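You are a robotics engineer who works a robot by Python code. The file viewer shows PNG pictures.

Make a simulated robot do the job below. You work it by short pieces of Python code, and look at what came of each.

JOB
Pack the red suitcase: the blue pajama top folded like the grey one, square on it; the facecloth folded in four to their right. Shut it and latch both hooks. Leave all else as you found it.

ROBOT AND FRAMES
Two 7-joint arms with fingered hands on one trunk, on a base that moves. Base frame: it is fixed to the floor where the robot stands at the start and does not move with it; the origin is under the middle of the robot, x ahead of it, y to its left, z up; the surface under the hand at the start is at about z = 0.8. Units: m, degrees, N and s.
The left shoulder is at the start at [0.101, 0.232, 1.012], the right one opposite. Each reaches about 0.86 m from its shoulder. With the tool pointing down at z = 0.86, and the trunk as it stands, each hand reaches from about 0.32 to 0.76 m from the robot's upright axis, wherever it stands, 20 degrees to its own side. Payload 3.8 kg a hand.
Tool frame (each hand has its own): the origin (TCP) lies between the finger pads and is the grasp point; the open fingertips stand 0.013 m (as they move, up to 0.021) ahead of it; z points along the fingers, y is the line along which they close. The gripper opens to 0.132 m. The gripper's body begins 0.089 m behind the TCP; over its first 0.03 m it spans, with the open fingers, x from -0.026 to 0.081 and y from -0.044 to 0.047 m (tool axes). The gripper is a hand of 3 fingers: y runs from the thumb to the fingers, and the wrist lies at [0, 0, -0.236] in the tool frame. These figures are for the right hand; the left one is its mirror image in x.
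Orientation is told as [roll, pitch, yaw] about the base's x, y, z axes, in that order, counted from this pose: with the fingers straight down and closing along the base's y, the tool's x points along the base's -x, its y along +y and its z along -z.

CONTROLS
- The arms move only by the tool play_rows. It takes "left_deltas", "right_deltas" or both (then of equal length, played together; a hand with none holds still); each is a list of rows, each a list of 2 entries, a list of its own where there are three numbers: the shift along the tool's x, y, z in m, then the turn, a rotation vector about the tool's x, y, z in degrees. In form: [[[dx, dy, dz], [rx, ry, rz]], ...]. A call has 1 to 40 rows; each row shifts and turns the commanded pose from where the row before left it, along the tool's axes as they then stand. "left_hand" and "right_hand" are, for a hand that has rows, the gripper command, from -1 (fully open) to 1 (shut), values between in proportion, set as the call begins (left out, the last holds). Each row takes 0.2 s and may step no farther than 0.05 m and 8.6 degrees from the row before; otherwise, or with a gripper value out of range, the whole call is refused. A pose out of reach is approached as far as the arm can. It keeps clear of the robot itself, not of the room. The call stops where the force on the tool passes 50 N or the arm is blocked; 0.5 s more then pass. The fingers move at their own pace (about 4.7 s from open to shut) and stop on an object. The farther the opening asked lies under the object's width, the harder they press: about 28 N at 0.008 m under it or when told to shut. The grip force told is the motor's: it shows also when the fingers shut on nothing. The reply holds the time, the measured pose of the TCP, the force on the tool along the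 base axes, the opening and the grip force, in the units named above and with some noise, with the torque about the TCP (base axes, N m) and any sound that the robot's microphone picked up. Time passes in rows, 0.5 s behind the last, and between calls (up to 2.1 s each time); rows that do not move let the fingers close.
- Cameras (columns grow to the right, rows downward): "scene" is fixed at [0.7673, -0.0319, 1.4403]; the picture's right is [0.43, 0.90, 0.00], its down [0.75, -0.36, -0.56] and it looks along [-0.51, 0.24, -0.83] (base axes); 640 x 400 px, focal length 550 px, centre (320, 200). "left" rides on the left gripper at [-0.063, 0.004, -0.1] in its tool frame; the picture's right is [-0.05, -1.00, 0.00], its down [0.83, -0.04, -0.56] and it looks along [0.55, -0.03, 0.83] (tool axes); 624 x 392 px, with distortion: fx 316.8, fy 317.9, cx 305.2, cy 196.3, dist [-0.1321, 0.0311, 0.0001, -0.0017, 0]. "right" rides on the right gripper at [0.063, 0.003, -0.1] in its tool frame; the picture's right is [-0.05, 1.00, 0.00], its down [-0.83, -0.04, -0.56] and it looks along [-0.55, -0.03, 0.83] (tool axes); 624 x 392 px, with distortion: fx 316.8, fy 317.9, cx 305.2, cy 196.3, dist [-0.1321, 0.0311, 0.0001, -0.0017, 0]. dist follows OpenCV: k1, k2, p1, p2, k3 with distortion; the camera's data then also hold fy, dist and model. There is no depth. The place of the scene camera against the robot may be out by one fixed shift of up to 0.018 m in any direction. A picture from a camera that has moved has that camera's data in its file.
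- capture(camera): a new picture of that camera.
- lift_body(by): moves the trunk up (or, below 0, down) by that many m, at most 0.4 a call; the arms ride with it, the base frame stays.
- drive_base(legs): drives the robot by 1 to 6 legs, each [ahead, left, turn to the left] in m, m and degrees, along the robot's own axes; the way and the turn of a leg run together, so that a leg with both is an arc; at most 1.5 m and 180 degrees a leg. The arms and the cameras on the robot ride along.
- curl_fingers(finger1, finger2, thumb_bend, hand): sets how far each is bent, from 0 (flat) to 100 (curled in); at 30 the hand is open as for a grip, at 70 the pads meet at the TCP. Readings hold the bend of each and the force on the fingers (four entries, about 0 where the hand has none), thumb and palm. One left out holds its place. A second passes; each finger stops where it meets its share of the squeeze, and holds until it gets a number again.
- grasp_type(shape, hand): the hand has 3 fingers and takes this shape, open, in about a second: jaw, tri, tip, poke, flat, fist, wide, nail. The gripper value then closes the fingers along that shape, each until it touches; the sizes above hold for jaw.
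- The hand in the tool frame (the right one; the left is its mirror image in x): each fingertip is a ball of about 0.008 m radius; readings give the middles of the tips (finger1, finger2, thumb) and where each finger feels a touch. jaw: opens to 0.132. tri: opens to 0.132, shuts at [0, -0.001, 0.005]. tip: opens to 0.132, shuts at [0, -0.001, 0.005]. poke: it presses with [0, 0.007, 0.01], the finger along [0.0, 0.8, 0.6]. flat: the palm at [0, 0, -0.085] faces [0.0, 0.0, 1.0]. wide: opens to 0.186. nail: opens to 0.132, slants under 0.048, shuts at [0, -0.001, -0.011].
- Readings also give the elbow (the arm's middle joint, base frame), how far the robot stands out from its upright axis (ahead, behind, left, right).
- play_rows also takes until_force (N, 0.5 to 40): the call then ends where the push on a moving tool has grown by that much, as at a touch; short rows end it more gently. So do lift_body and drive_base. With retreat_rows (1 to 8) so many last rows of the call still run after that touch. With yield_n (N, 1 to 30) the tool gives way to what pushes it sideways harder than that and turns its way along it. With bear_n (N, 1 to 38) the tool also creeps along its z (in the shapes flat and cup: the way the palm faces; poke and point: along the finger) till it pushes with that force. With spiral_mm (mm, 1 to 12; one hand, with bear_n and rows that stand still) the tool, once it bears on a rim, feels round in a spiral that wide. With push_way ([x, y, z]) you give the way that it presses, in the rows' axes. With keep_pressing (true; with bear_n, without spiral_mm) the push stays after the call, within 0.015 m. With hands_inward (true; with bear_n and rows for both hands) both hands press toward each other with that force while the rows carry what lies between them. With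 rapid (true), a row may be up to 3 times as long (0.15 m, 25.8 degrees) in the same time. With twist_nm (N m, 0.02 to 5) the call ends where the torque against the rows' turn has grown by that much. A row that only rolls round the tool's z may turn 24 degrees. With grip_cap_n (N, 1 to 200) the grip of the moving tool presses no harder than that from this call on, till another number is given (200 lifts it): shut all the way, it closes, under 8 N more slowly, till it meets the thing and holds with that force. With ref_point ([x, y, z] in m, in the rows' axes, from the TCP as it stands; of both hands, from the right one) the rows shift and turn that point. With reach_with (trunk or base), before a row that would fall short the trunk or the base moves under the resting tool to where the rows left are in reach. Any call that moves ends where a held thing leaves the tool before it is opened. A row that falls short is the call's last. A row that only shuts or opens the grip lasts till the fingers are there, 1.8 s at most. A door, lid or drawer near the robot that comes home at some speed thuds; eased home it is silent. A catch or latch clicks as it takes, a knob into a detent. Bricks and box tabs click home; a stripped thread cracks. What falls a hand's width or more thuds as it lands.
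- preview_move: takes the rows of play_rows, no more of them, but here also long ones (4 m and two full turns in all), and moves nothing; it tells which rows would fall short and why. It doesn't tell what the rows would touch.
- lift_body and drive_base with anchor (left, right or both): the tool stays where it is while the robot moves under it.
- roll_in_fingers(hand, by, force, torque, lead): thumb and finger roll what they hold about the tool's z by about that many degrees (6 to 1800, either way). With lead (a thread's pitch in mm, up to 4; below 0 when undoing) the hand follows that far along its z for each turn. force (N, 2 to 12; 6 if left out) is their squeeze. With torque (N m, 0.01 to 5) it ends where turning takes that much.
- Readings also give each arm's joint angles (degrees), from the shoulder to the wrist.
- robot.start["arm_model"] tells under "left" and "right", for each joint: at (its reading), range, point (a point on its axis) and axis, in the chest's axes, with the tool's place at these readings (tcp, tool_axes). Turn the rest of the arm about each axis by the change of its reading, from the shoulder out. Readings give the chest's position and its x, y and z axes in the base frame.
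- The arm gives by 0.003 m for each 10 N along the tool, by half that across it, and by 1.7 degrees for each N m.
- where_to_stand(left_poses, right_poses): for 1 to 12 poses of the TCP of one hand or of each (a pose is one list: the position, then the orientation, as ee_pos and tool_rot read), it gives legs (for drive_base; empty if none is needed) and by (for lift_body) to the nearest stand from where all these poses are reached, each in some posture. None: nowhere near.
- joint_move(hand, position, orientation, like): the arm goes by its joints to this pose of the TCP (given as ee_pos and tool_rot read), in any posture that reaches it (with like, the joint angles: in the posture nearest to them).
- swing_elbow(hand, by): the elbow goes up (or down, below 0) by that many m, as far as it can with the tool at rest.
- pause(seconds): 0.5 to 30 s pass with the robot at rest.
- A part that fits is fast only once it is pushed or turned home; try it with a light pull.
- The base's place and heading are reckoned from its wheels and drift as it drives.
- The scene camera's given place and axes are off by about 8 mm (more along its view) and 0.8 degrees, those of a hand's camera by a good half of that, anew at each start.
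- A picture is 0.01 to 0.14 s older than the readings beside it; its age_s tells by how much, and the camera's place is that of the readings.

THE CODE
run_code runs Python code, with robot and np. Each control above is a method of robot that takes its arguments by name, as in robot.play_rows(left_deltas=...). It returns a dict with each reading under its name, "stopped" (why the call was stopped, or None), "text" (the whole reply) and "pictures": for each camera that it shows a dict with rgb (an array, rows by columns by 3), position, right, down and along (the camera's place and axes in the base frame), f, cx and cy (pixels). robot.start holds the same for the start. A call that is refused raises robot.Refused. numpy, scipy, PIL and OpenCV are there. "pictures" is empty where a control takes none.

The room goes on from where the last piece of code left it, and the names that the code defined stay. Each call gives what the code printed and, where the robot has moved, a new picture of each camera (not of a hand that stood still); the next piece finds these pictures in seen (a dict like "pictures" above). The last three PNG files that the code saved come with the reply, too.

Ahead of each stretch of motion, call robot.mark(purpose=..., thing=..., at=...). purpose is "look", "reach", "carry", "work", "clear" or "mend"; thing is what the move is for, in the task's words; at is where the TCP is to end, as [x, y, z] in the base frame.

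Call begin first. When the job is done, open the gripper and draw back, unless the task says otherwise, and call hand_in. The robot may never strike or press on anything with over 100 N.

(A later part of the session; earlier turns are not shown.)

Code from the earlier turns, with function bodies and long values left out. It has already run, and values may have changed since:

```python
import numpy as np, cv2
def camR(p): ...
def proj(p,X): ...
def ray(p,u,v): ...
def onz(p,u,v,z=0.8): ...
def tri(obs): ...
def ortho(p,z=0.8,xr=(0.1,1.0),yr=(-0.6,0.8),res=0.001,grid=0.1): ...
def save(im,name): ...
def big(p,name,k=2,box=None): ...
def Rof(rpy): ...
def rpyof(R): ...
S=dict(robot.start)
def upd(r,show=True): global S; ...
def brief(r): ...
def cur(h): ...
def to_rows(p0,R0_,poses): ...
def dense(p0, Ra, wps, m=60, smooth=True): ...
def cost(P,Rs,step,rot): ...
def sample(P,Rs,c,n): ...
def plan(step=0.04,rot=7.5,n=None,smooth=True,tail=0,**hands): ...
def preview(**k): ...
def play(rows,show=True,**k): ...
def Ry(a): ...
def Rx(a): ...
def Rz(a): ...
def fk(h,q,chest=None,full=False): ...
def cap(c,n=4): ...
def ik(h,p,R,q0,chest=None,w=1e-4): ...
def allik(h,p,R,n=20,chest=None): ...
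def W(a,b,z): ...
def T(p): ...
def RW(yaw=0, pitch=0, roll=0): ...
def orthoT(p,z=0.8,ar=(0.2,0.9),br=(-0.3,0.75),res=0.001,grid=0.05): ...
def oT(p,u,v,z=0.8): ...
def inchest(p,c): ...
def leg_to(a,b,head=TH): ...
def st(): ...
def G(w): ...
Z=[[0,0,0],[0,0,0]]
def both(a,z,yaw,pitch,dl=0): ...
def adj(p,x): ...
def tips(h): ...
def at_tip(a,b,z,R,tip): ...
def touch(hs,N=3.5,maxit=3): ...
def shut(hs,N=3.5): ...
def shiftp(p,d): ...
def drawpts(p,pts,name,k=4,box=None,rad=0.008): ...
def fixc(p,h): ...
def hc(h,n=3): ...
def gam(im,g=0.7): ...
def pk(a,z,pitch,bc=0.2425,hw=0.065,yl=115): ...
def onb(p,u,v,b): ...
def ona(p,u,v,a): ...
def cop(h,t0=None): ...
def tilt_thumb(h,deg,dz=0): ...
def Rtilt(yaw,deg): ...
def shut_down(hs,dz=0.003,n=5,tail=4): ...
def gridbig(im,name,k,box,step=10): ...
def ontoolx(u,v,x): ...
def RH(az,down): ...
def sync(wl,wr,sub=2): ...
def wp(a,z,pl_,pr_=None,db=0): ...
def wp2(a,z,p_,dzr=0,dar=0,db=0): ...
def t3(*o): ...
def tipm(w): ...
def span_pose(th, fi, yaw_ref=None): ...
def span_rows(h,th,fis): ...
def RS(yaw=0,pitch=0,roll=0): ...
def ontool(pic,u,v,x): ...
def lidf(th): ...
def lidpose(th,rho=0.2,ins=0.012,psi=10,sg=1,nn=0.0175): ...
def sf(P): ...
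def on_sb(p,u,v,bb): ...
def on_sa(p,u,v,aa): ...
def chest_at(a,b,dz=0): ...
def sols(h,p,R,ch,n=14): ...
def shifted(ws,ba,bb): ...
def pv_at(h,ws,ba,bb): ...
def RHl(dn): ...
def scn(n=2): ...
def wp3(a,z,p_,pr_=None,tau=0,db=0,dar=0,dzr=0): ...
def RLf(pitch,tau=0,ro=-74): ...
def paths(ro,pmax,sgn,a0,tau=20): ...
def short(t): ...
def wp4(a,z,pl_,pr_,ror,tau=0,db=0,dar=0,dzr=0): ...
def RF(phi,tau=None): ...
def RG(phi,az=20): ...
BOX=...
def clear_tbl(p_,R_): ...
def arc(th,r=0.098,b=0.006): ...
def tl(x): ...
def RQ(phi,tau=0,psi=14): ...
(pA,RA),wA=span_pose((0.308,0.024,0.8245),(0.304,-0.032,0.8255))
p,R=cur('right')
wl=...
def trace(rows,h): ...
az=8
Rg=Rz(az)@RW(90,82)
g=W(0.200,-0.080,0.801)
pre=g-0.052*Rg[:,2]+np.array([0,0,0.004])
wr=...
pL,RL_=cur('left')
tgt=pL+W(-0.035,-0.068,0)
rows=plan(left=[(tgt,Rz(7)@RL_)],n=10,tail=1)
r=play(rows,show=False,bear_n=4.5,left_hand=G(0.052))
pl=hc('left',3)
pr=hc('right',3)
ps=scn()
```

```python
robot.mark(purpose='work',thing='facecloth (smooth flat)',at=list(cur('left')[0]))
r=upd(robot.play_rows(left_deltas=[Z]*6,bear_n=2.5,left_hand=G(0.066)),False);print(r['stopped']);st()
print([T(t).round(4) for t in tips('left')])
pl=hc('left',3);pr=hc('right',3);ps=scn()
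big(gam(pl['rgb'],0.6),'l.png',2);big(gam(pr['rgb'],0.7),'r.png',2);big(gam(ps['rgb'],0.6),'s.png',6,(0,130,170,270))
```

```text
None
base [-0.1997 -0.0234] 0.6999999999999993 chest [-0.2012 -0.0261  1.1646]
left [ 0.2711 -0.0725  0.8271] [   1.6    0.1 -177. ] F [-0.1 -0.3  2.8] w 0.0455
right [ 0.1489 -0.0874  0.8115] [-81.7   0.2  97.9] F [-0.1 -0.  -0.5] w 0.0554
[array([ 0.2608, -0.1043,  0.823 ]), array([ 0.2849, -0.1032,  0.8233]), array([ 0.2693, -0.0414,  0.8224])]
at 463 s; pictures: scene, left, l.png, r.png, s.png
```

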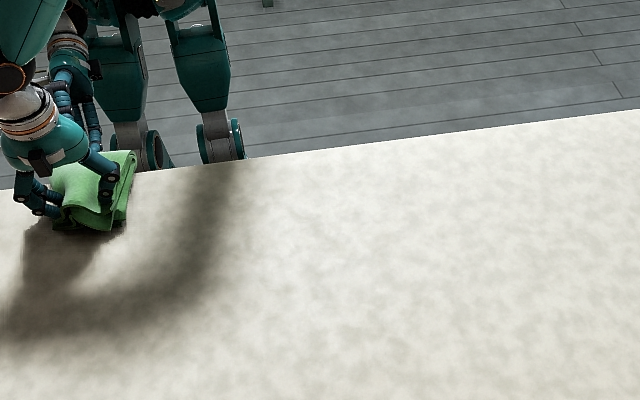

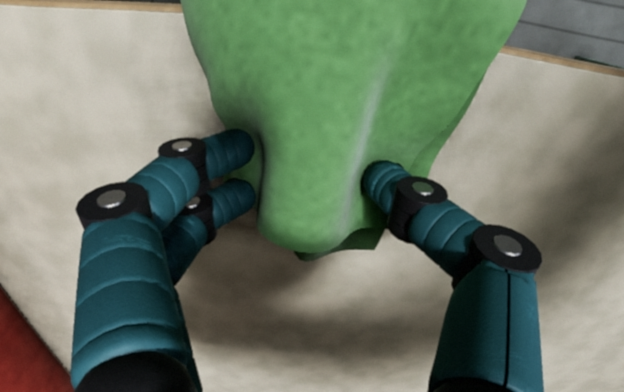

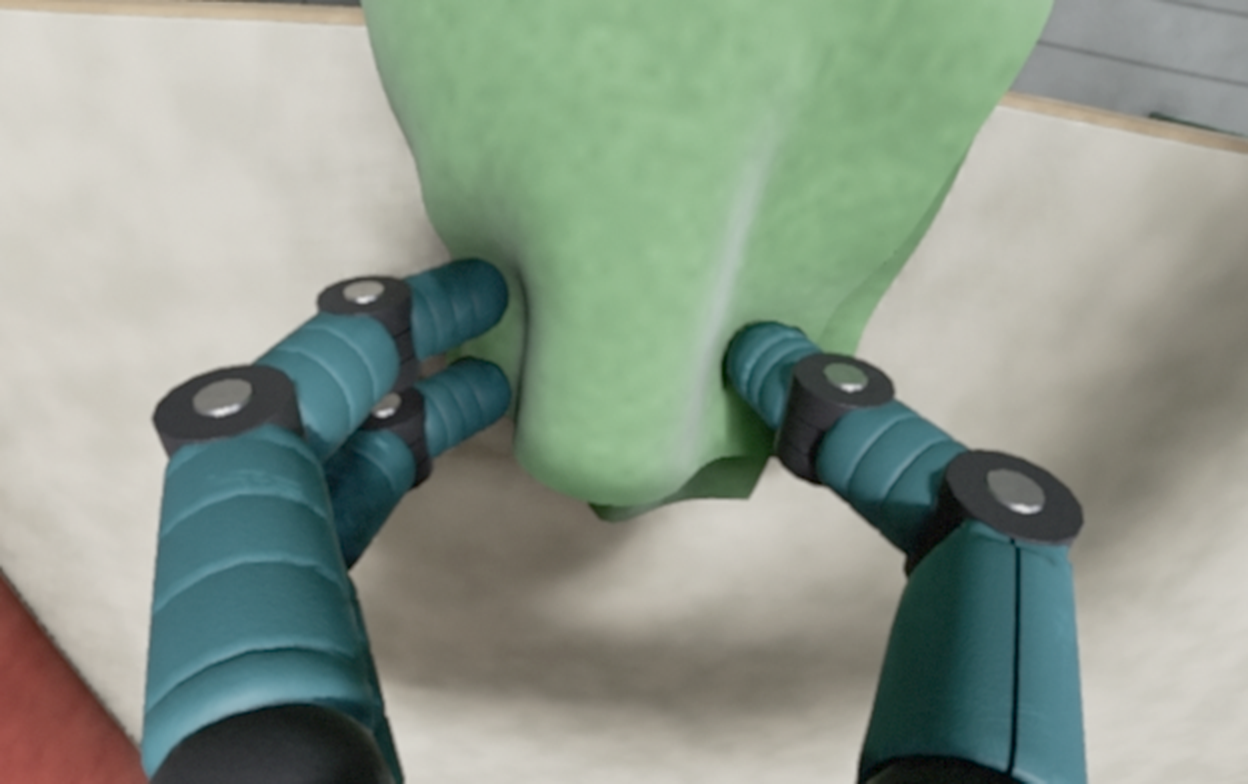

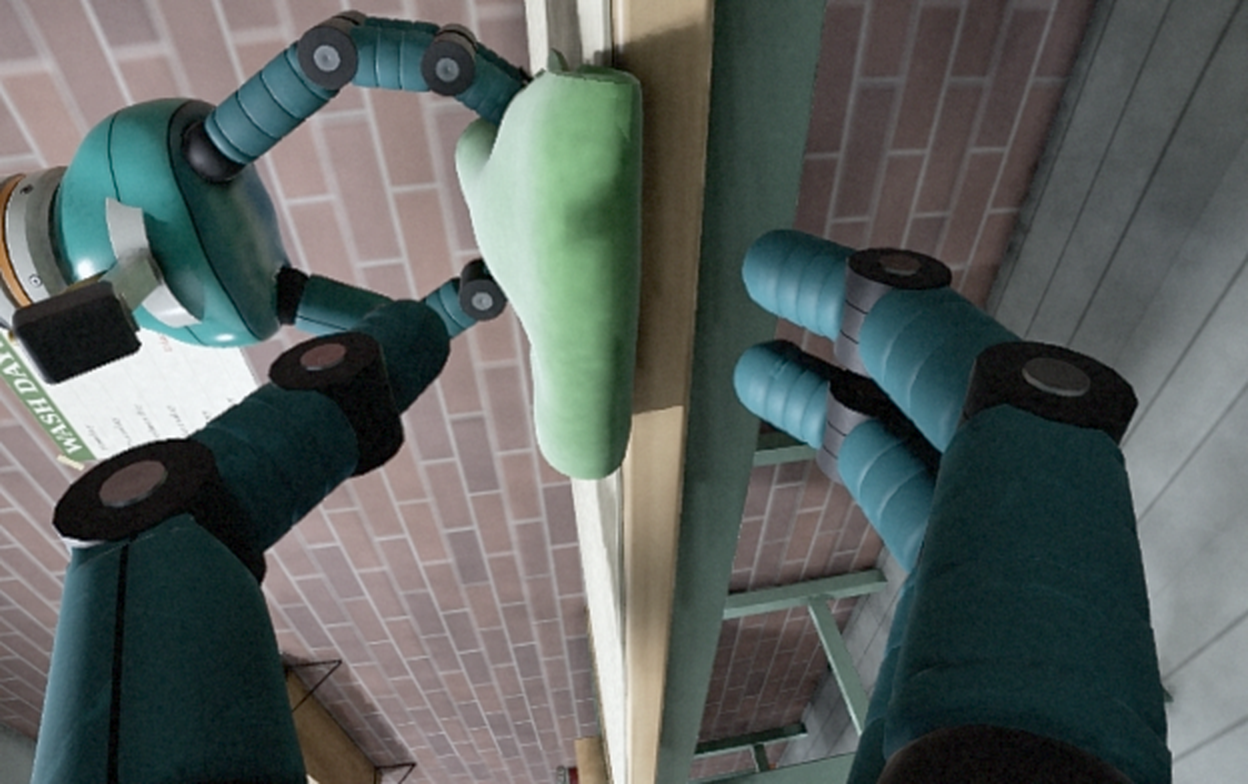

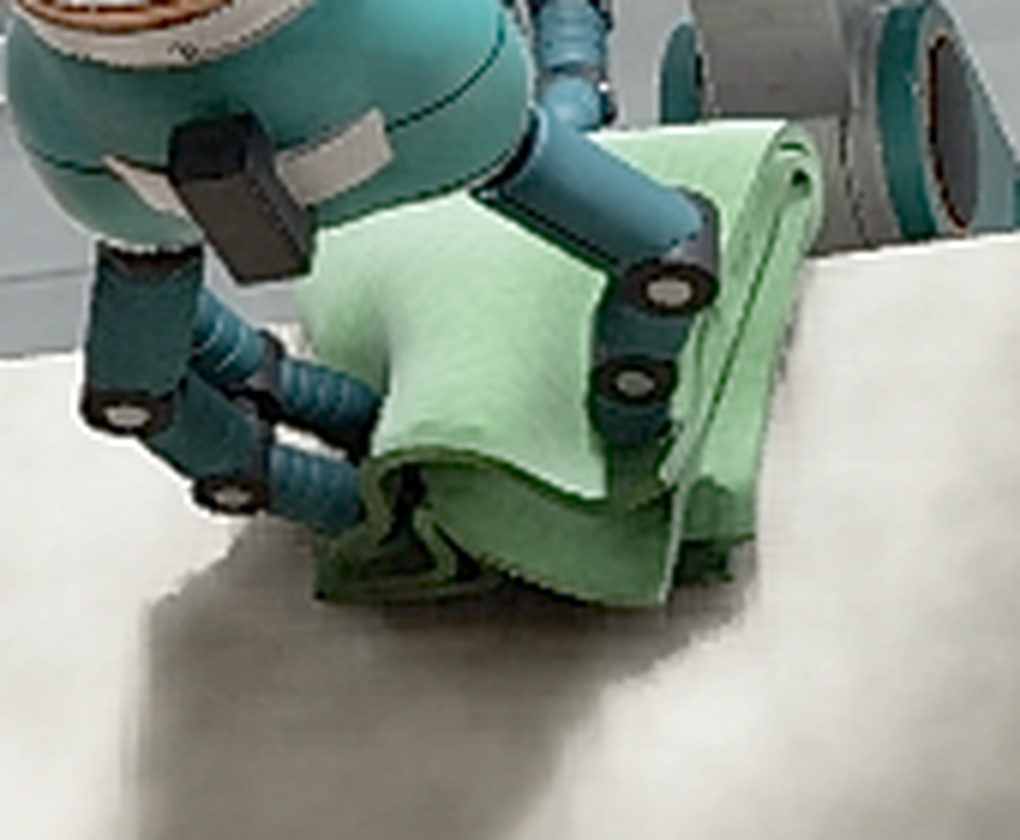

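```python
pL,RL_=cur('left')
robot.mark(purpose='mend',thing='facecloth',at=list(pL+np.array([0,0,0.045])))
r=play(plan(left=[(pL+W(0,-0.003,0.012),RL_),(pL+W(0,0.0,0.045),RL_)],step=0.012,tail=1),show=False,left_hand=G(0.07));print(r['stopped']);st()
pl=hc('left',3);pr=hc('right',3);ps=scn()
big(gam(pl['rgb'],0.6),'l.png',2);big(gam(pr['rgb'],0.7),'r.png',2);big(gam(ps['rgb'],0.6),'s.png',6,(0,130,170,270))
```

```text
None
base [-0.1997 -0.0234] 0.6999999999999993 chest [-0.2011 -0.0261  1.1646]
left [ 0.2707 -0.0727  0.8717] [   1.6    0.1 -177. ] F [ 0.  -0.1  0.2] w 0.0691
right [ 0.149  -0.0874  0.8114] [-81.7   0.2  97.9] F [-0.  -0.3 -0.7] w 0.0554
at 464 s; pictures: scene, left, l.png, r.png, s.png
```

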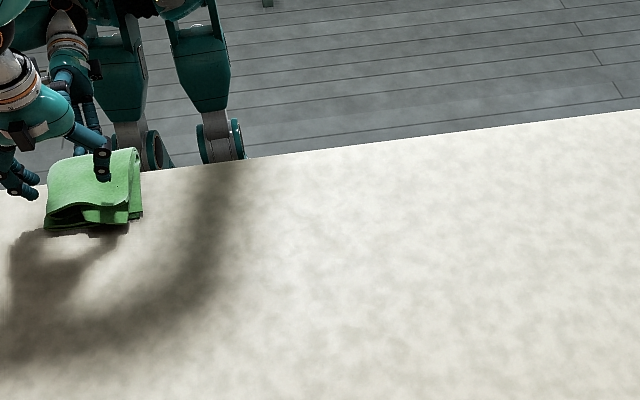

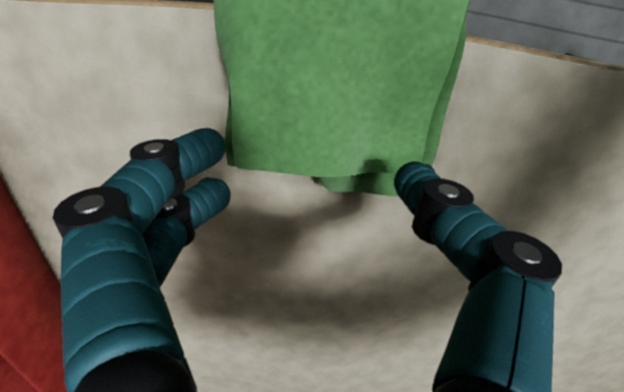

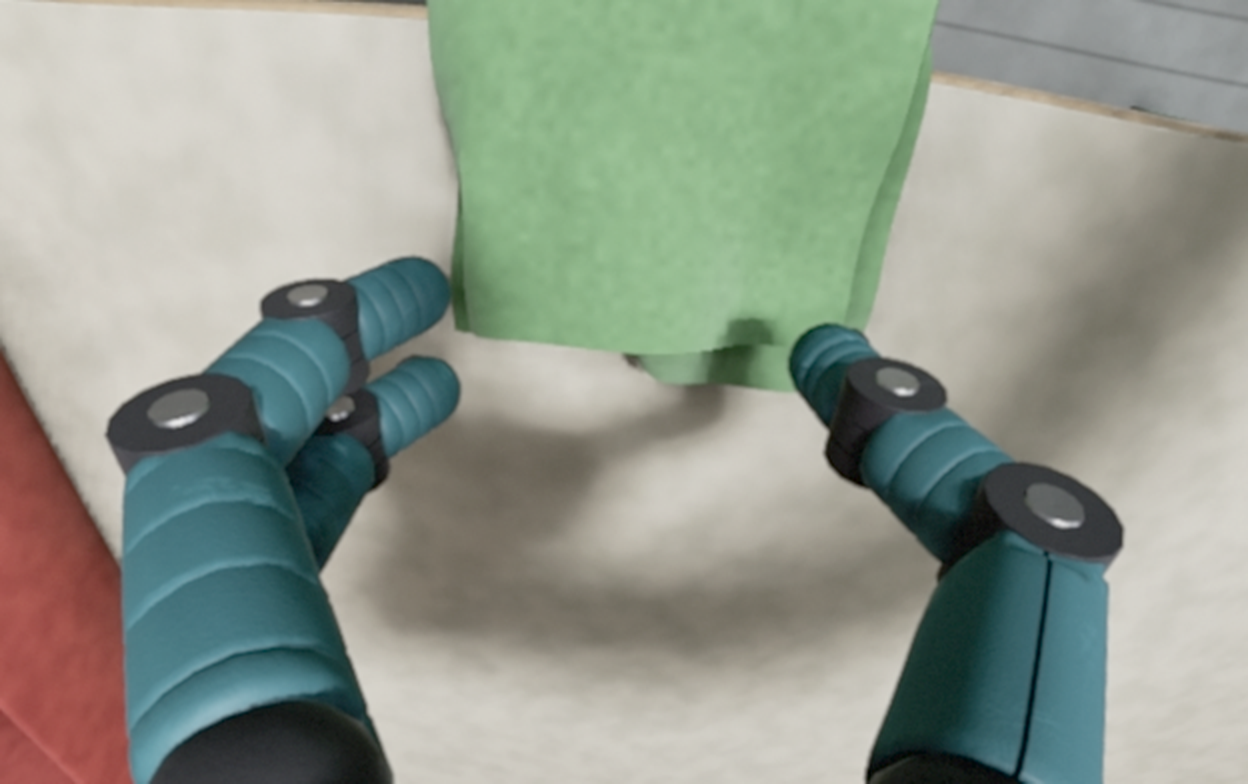

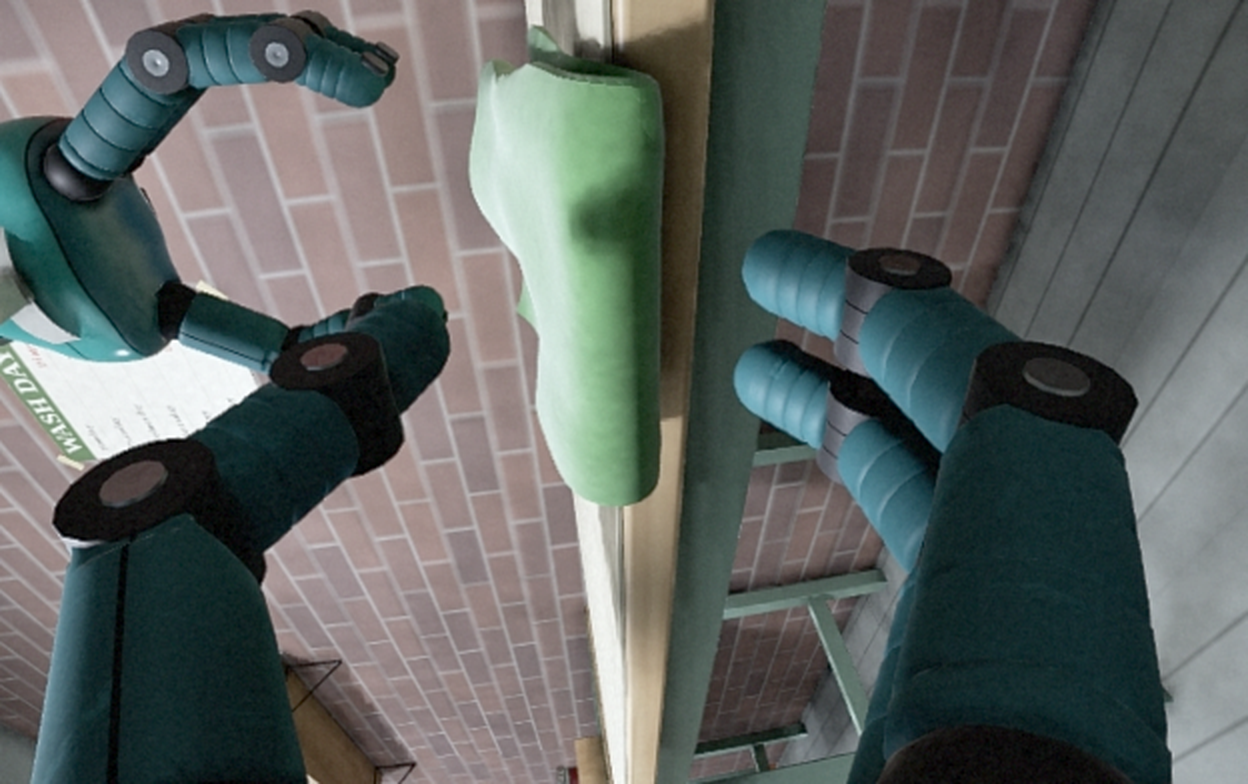

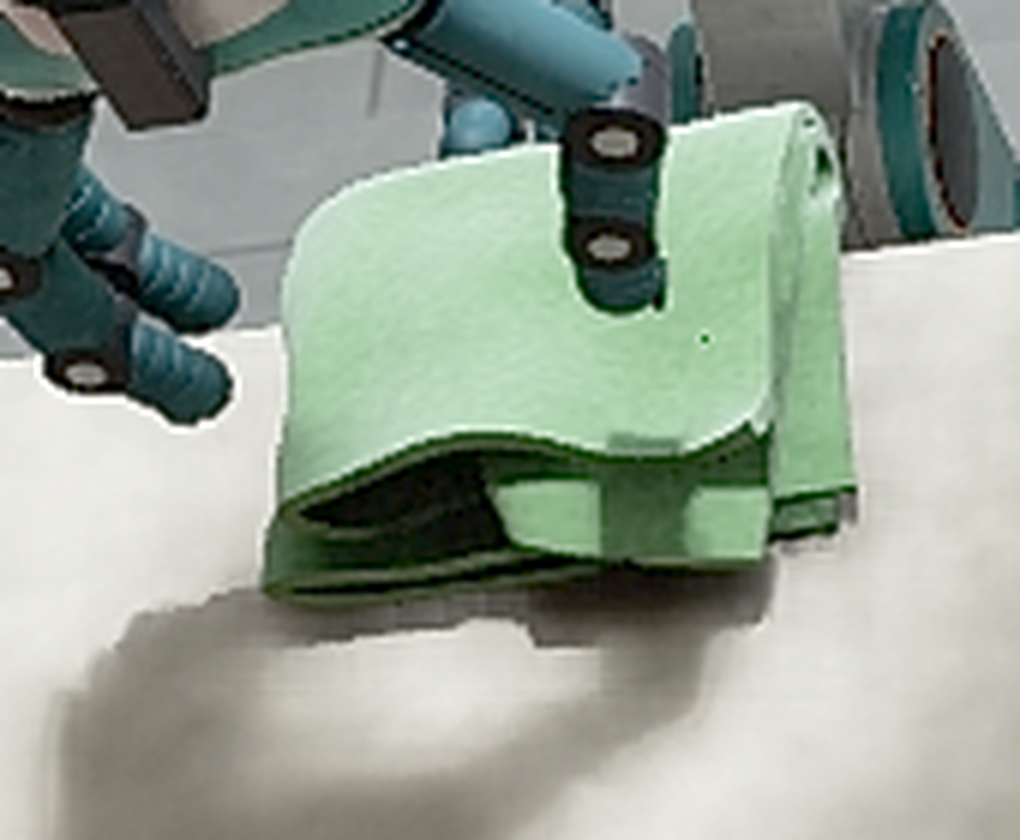

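```python
print('crease left',t3((ps,135.8,157),(pr,308,243)))
print('crease right',ona(pr,322,40,0.18).round(3),onb(pr,322,40,-0.135).round(3))
print('lower tube far',t3((ps,265/6,130+588/6),(pl,228,165)),t3((ps,265/6,130+588/6),(pr,268,14)))
print('lower left far',oT(ps,855/6,130+490/6,0.808).round(3))
print('table edge',oT(pl,205,8,0.801).round(3),oT(pl,500,46,0.801).round(3))
print('sides at edge',oT(pl,214,2,0.815).round(3),oT(pl,466,32,0.812).round(3))
for u,v in((330,150),(285,150)):print(ona(pr,u,v,0.182).round(3))
save(orthoT(ps,z=0.812,ar=(0.14,0.36),br=(-0.17,0.03),res=0.0003,grid=0.02),'o.png')
```

```text
crease left (array([ 0.1893, -0.0026,  0.8009]), array([0.0036, 0.0036]))
crease right [ 0.18  -0.125  0.795] [ 0.144 -0.135  0.802]
lower tube far (array([ 0.2997, -0.118 ,  0.8103]), array([0.0018, 0.0018])) (array([ 0.3   , -0.115 ,  0.8106]), array([0.0009, 0.0009]))
lower left far [0.294 0.009 0.808]
table edge [ 0.219 -0.132  0.801] [0.218 0.019 0.801]
sides at edge [ 0.215 -0.124  0.815] [ 0.214 -0.007  0.812]
[ 0.182 -0.073  0.791]
[ 0.182 -0.076  0.813]
at 464 s; pictures: o.png
```

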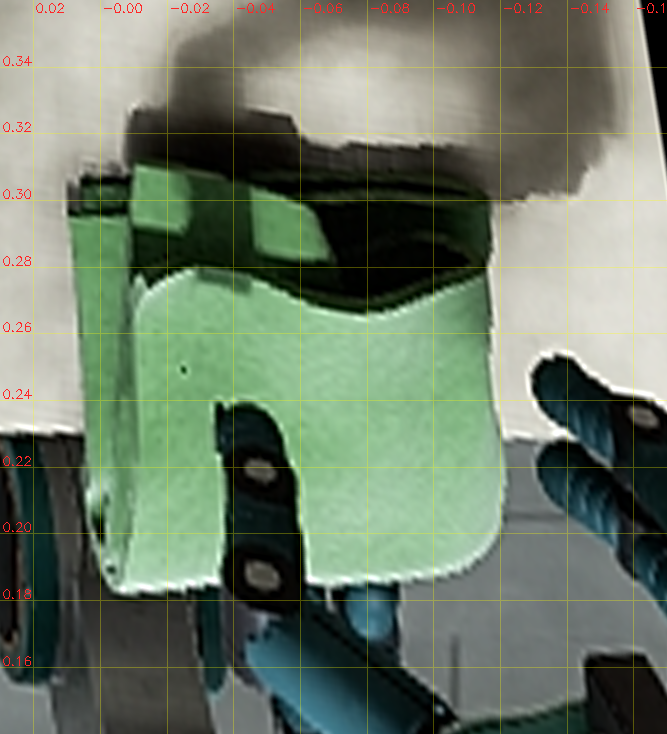

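```python
Rg=Rz(8)@RW(90,85);g=W(0.198,-0.064,0.803)
wr=[(g-0.036*Rg[:,2],Rg),(g,Rg)]
pL,RL_=cur('left')
wl=[(W(0.275,-0.02,0.905),RF(160,62)),(W(0.27,0.06,0.94),RF(130,28)),(W(0.26,0.12,0.96),RF(95,5))]
rows=plan(right=wr,left=wl,step=0.03,rot=8,tail=0)
pv=robot.preview_move(**rows)['text'].split('\n')[0];print(len(rows['left_deltas']),pv)
for (a,Ra),(b,Rb) in zip(trace(rows,'left'),trace(rows,'right')):
    print(T(a).round(3),T(b).round(3),round(min(T(a+Ra@c)[2] for c in BOX),3),end=' | ')
if pv.startswith('every'):
    robot.mark(purpose='reach',thing='facecloth (folded)',at=list(g))
    r=play(rows,show=False,left_hand=G(0.075),right_hand=G(0.04));print(r['stopped'])
    st()
    pl=hc('left',3);pr=hc('right',3);ps=scn()
    big(gam(pr['rgb'],0.7),'r.png',2);big(gam(ps['rgb'],0.6),'s.png',6,(0,110,170,270))
```

```text
16 every row is in reach
[ 0.272 -0.061  0.879] [ 0.151 -0.085  0.811] 0.905 | [ 0.273 -0.05   0.886] [ 0.153 -0.082  0.81 ] 0.916 | [ 0.273 -0.038  0.893] [ 0.155 -0.079  0.809] 0.918 | [ 0.274 -0.027  0.901] [ 0.158 -0.076  0.808] 0.917 | [ 0.275 -0.014  0.907] [ 0.161 -0.075  0.808] 0.916 | [ 0.274 -0.001  0.913] [ 0.164 -0.073  0.807] 0.914 | [0.273 0.013 0.919] [ 0.167 -0.072  0.807] 0.913 | [0.272 0.026 0.925] [ 0.17  -0.07   0.806] 0.912 | [0.271 0.04  0.931] [ 0.174 -0.069  0.806] 0.911 | [0.27  0.053 0.937] [ 0.177 -0.068  0.805] 0.912 | [0.269 0.065 0.942] [ 0.18  -0.066  0.805] 0.91 | [0.267 0.076 0.945] [ 0.184 -0.066  0.804] 0.902 | [0.265 0.087 0.949] [ 0.187 -0.065  0.804] 0.895 | [0.264 0.098 0.953] [ 0.191 -0.065  0.804] 0.89 | [0.262 0.109 0.956] [ 0.194 -0.064  0.803] 0.886 | [0.26 0.12 0.96] [ 0.198 -0.064  0.803] 0.883 | None
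base [-0.1997 -0.0234] 0.6999999999999993 chest [-0.2012 -0.0262  1.1647]
left [0.2607 0.121  0.9591] [ 44.9  83.  135.4] F [ 0.2 -1.3  0.6] w 0.0743
right [ 0.1983 -0.0641  0.8033] [-85.3   0.   98.2] F [-0.1 -0.2 -0.7] w 0.0407
at 468 s; pictures: scene, right, left, r.png, s.png
```

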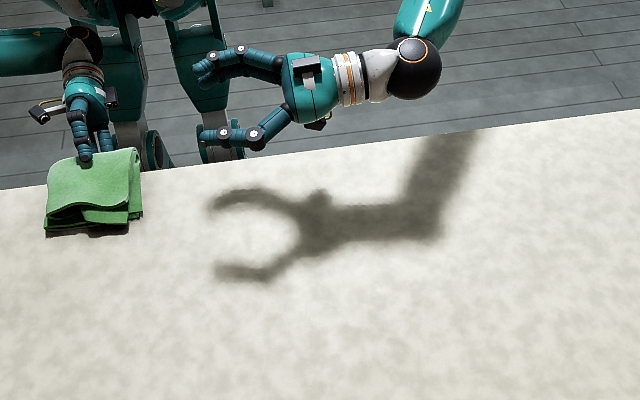

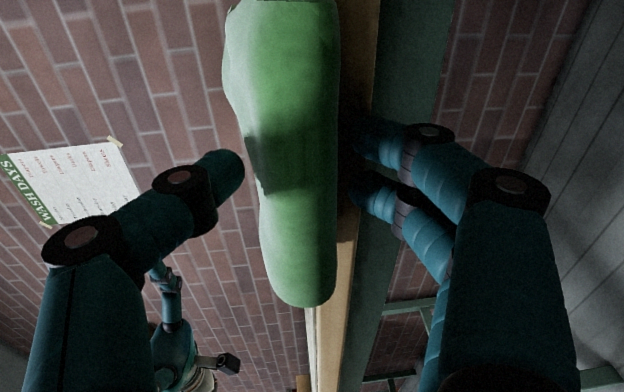

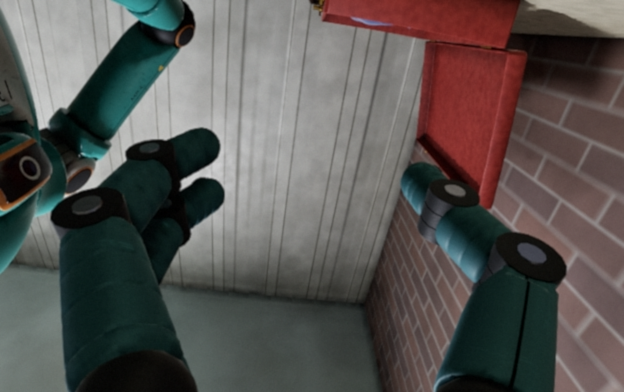

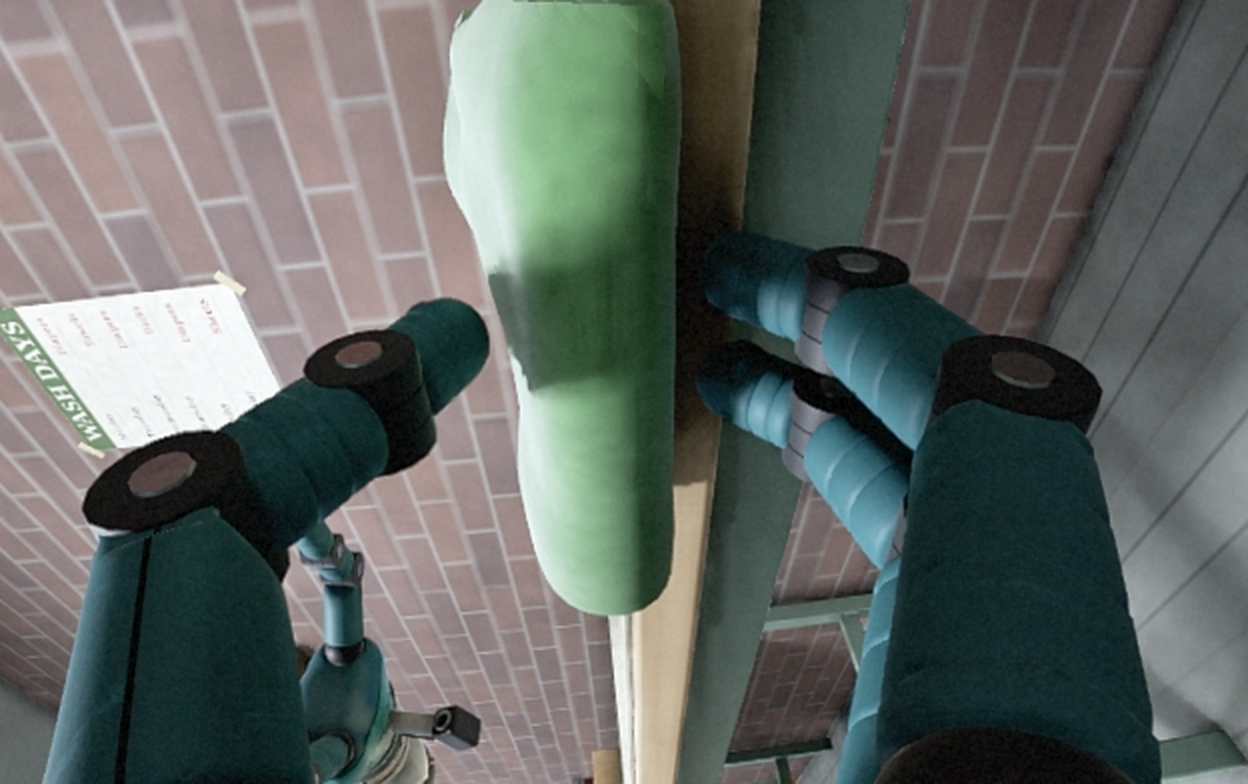

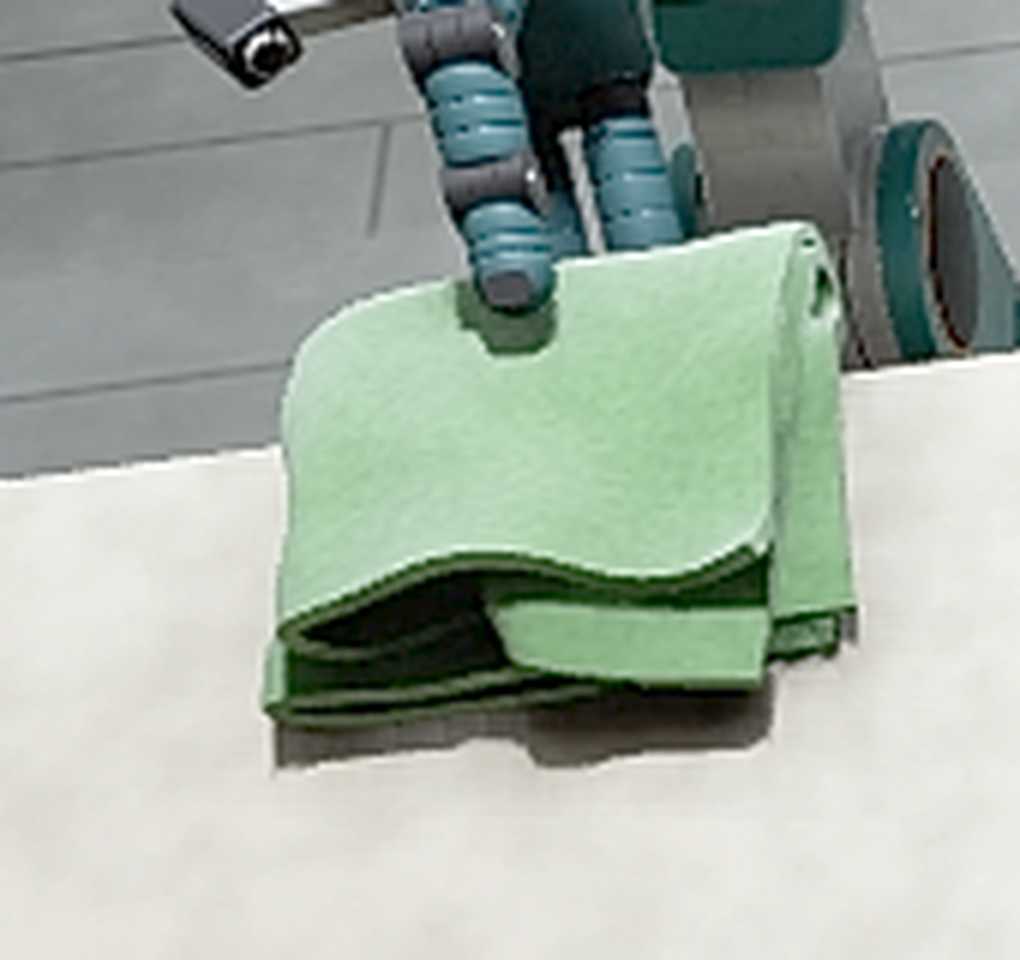

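```python
r=upd(robot.play_rows(right_deltas=[Z]*7,right_hand=1,grip_cap_n=8),False);print(r['stopped'],S['right_width'],S['right_gripper_force'],S['right_fingertips'])
pr=hc('right',2);big(gam(pr['rgb'],0.7),'r0.png',1.5)
def RP(pt,az=8): return Rz(az)@RW(90,pt)
wr=[(W(0.204,-0.063,0.835),RP(78)),(W(0.22,-0.064,0.89),RP(62)),(W(0.24,-0.075,0.96),RP(50)),(W(0.25,-0.10,1.02),RP(46))]
rows=plan(right=wr,step=0.022,rot=6,tail=1)
pv=robot.preview_move(**rows)['text'].split('\n')[0];print(len(rows['right_deltas']),pv)
if pv.startswith('every') and S['right_width']<0.016:
    robot.mark(purpose='carry',thing='facecloth (folded)',at=list(wr[-1][0]))
    r=play(rows,show=False);print(r['stopped']);st();print(S['right_width'],S['right_gripper_force'])
    pl=hc('left',3);pr=hc('right',3);ps=scn()
    big(gam(pl['rgb'],0.6),'l.png',2);big(gam(pr['rgb'],0.7),'r.png',2)
```

```text
None 0.0011 7.6 [[0.0117, 0.0055, 0.0062], [-0.012, 0.0061, 0.0058], [-0.0001, -0.0188, 0.0057]]
12 every row is in reach
None
base [-0.1997 -0.0234] 0.6999999999999993 chest [-0.201  -0.0261  1.1646]
left [0.2607 0.121  0.9588] [ 45.3  82.9 135.9] F [ 0.4 -1.1  0.7] w 0.0743
right [ 0.2498 -0.1001  1.0202] [-45.9  -0.1  98.1] F [ 0.   0.  -0.8] w 0.0016
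0.0016 8.4
at 476 s; pictures: scene, right, r0.png, l.png, r.png
```

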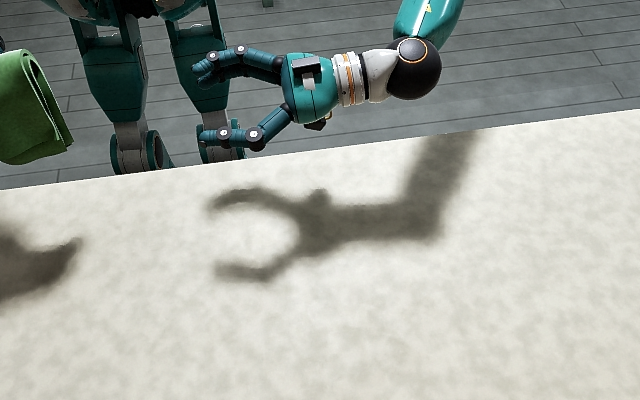

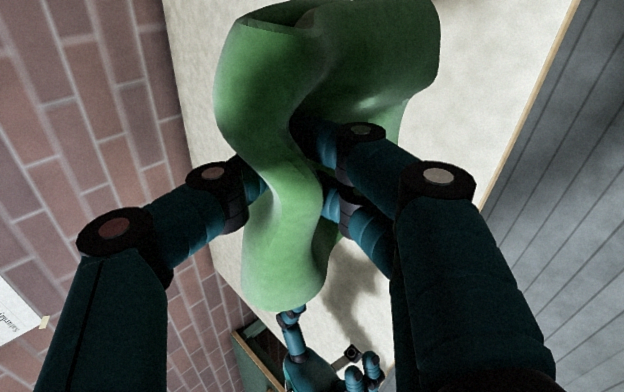

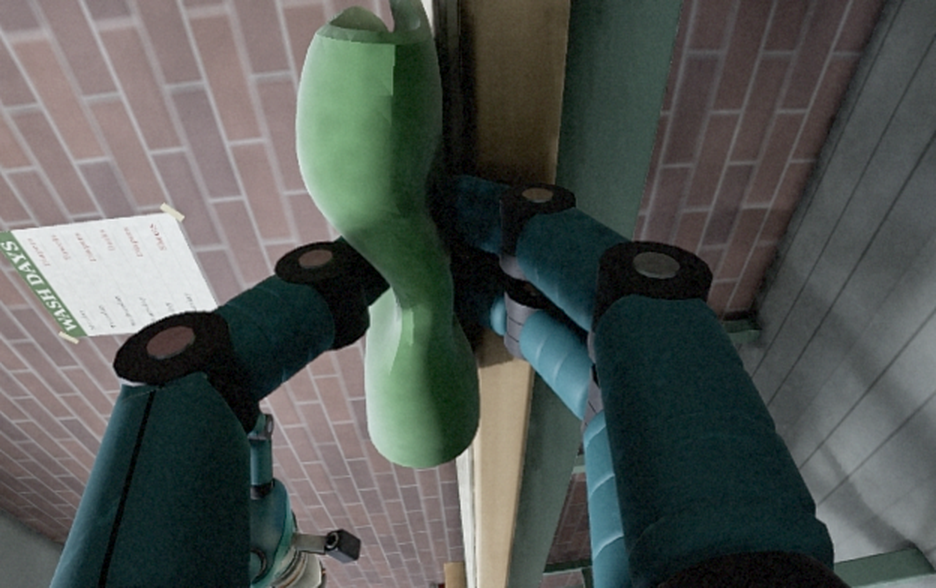

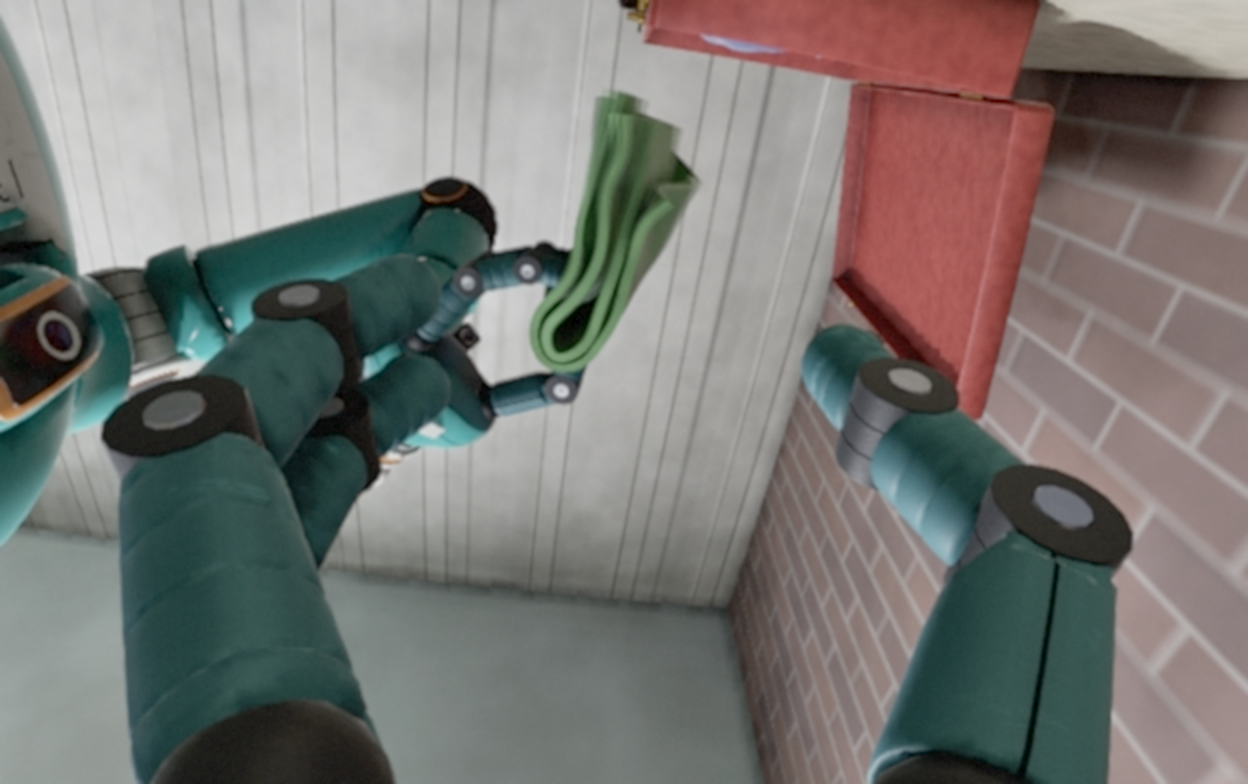

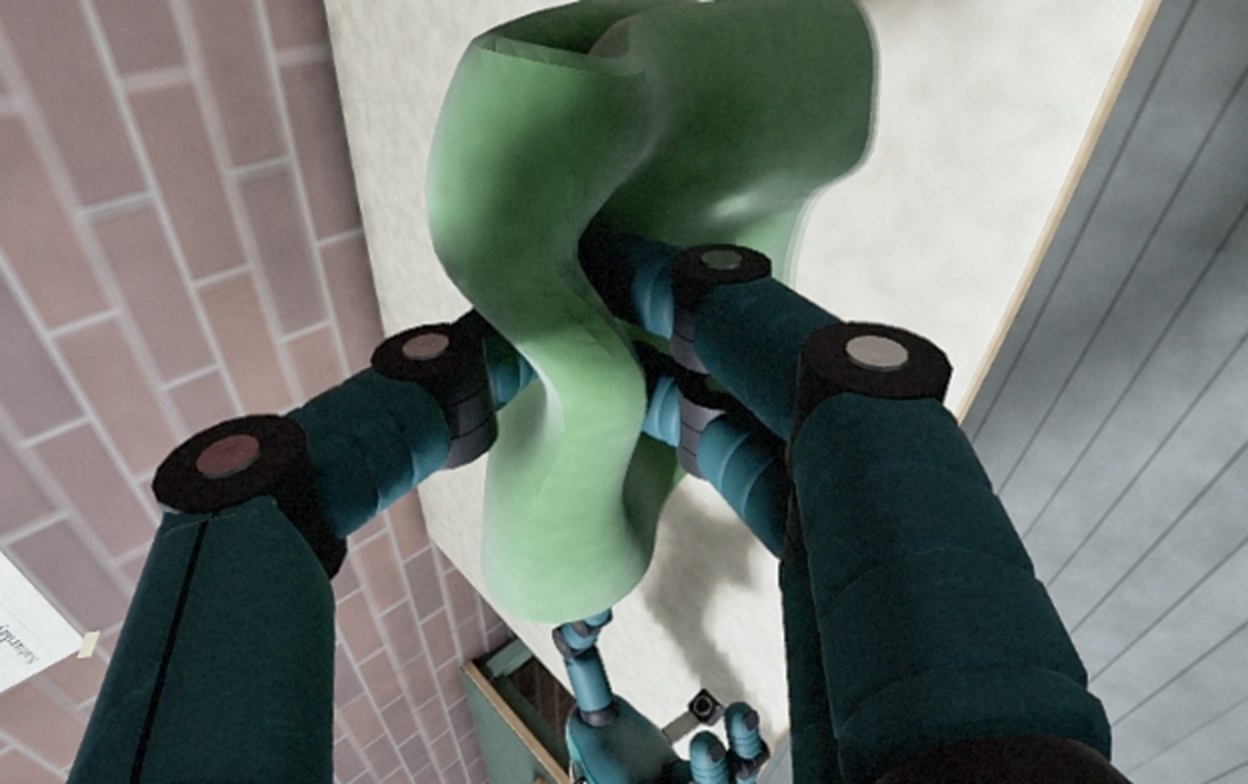

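```python
big(gam(pl['rgb'],0.7)[::-1,::-1].copy(),'l.png',5,(240,170,420,370))
leg=leg_to(-0.045,-0.43);print(leg)
robot.mark(purpose='carry',thing='facecloth (folded)',at=list(cur('right')[0]+W(0.155,-0.407,0)))
r=upd(robot.drive_base(legs=[leg]),False);print(r['stopped']);st();print(S['right_width'],S['right_gripper_force'])
pl=hc('left',3);pr=hc('right',3)
big(gam(pl['rgb'],0.6),'l2.png',2);big(gam(pr['rgb'],0.7),'r.png',2)
```

```text
[0.1522288929416983, -0.4075235811892434, -0.6999999999999993]
None
base [-0.0407 -0.4375] 0.0 chest [-0.0389 -0.441   1.1644]
left [ 0.4238 -0.2963  0.9591] [ 45.2  82.9 135.4] F [ 0.4 -1.2  1. ] w 0.0743
right [ 0.4114 -0.5173  1.0197] [-45.9  -0.1  97.7] F [ 0.2 -0.2 -0.8] w 0.0016
0.0016 7.9
at 480 s; pictures: scene, right, left, l.png, l2.png, r.png
```

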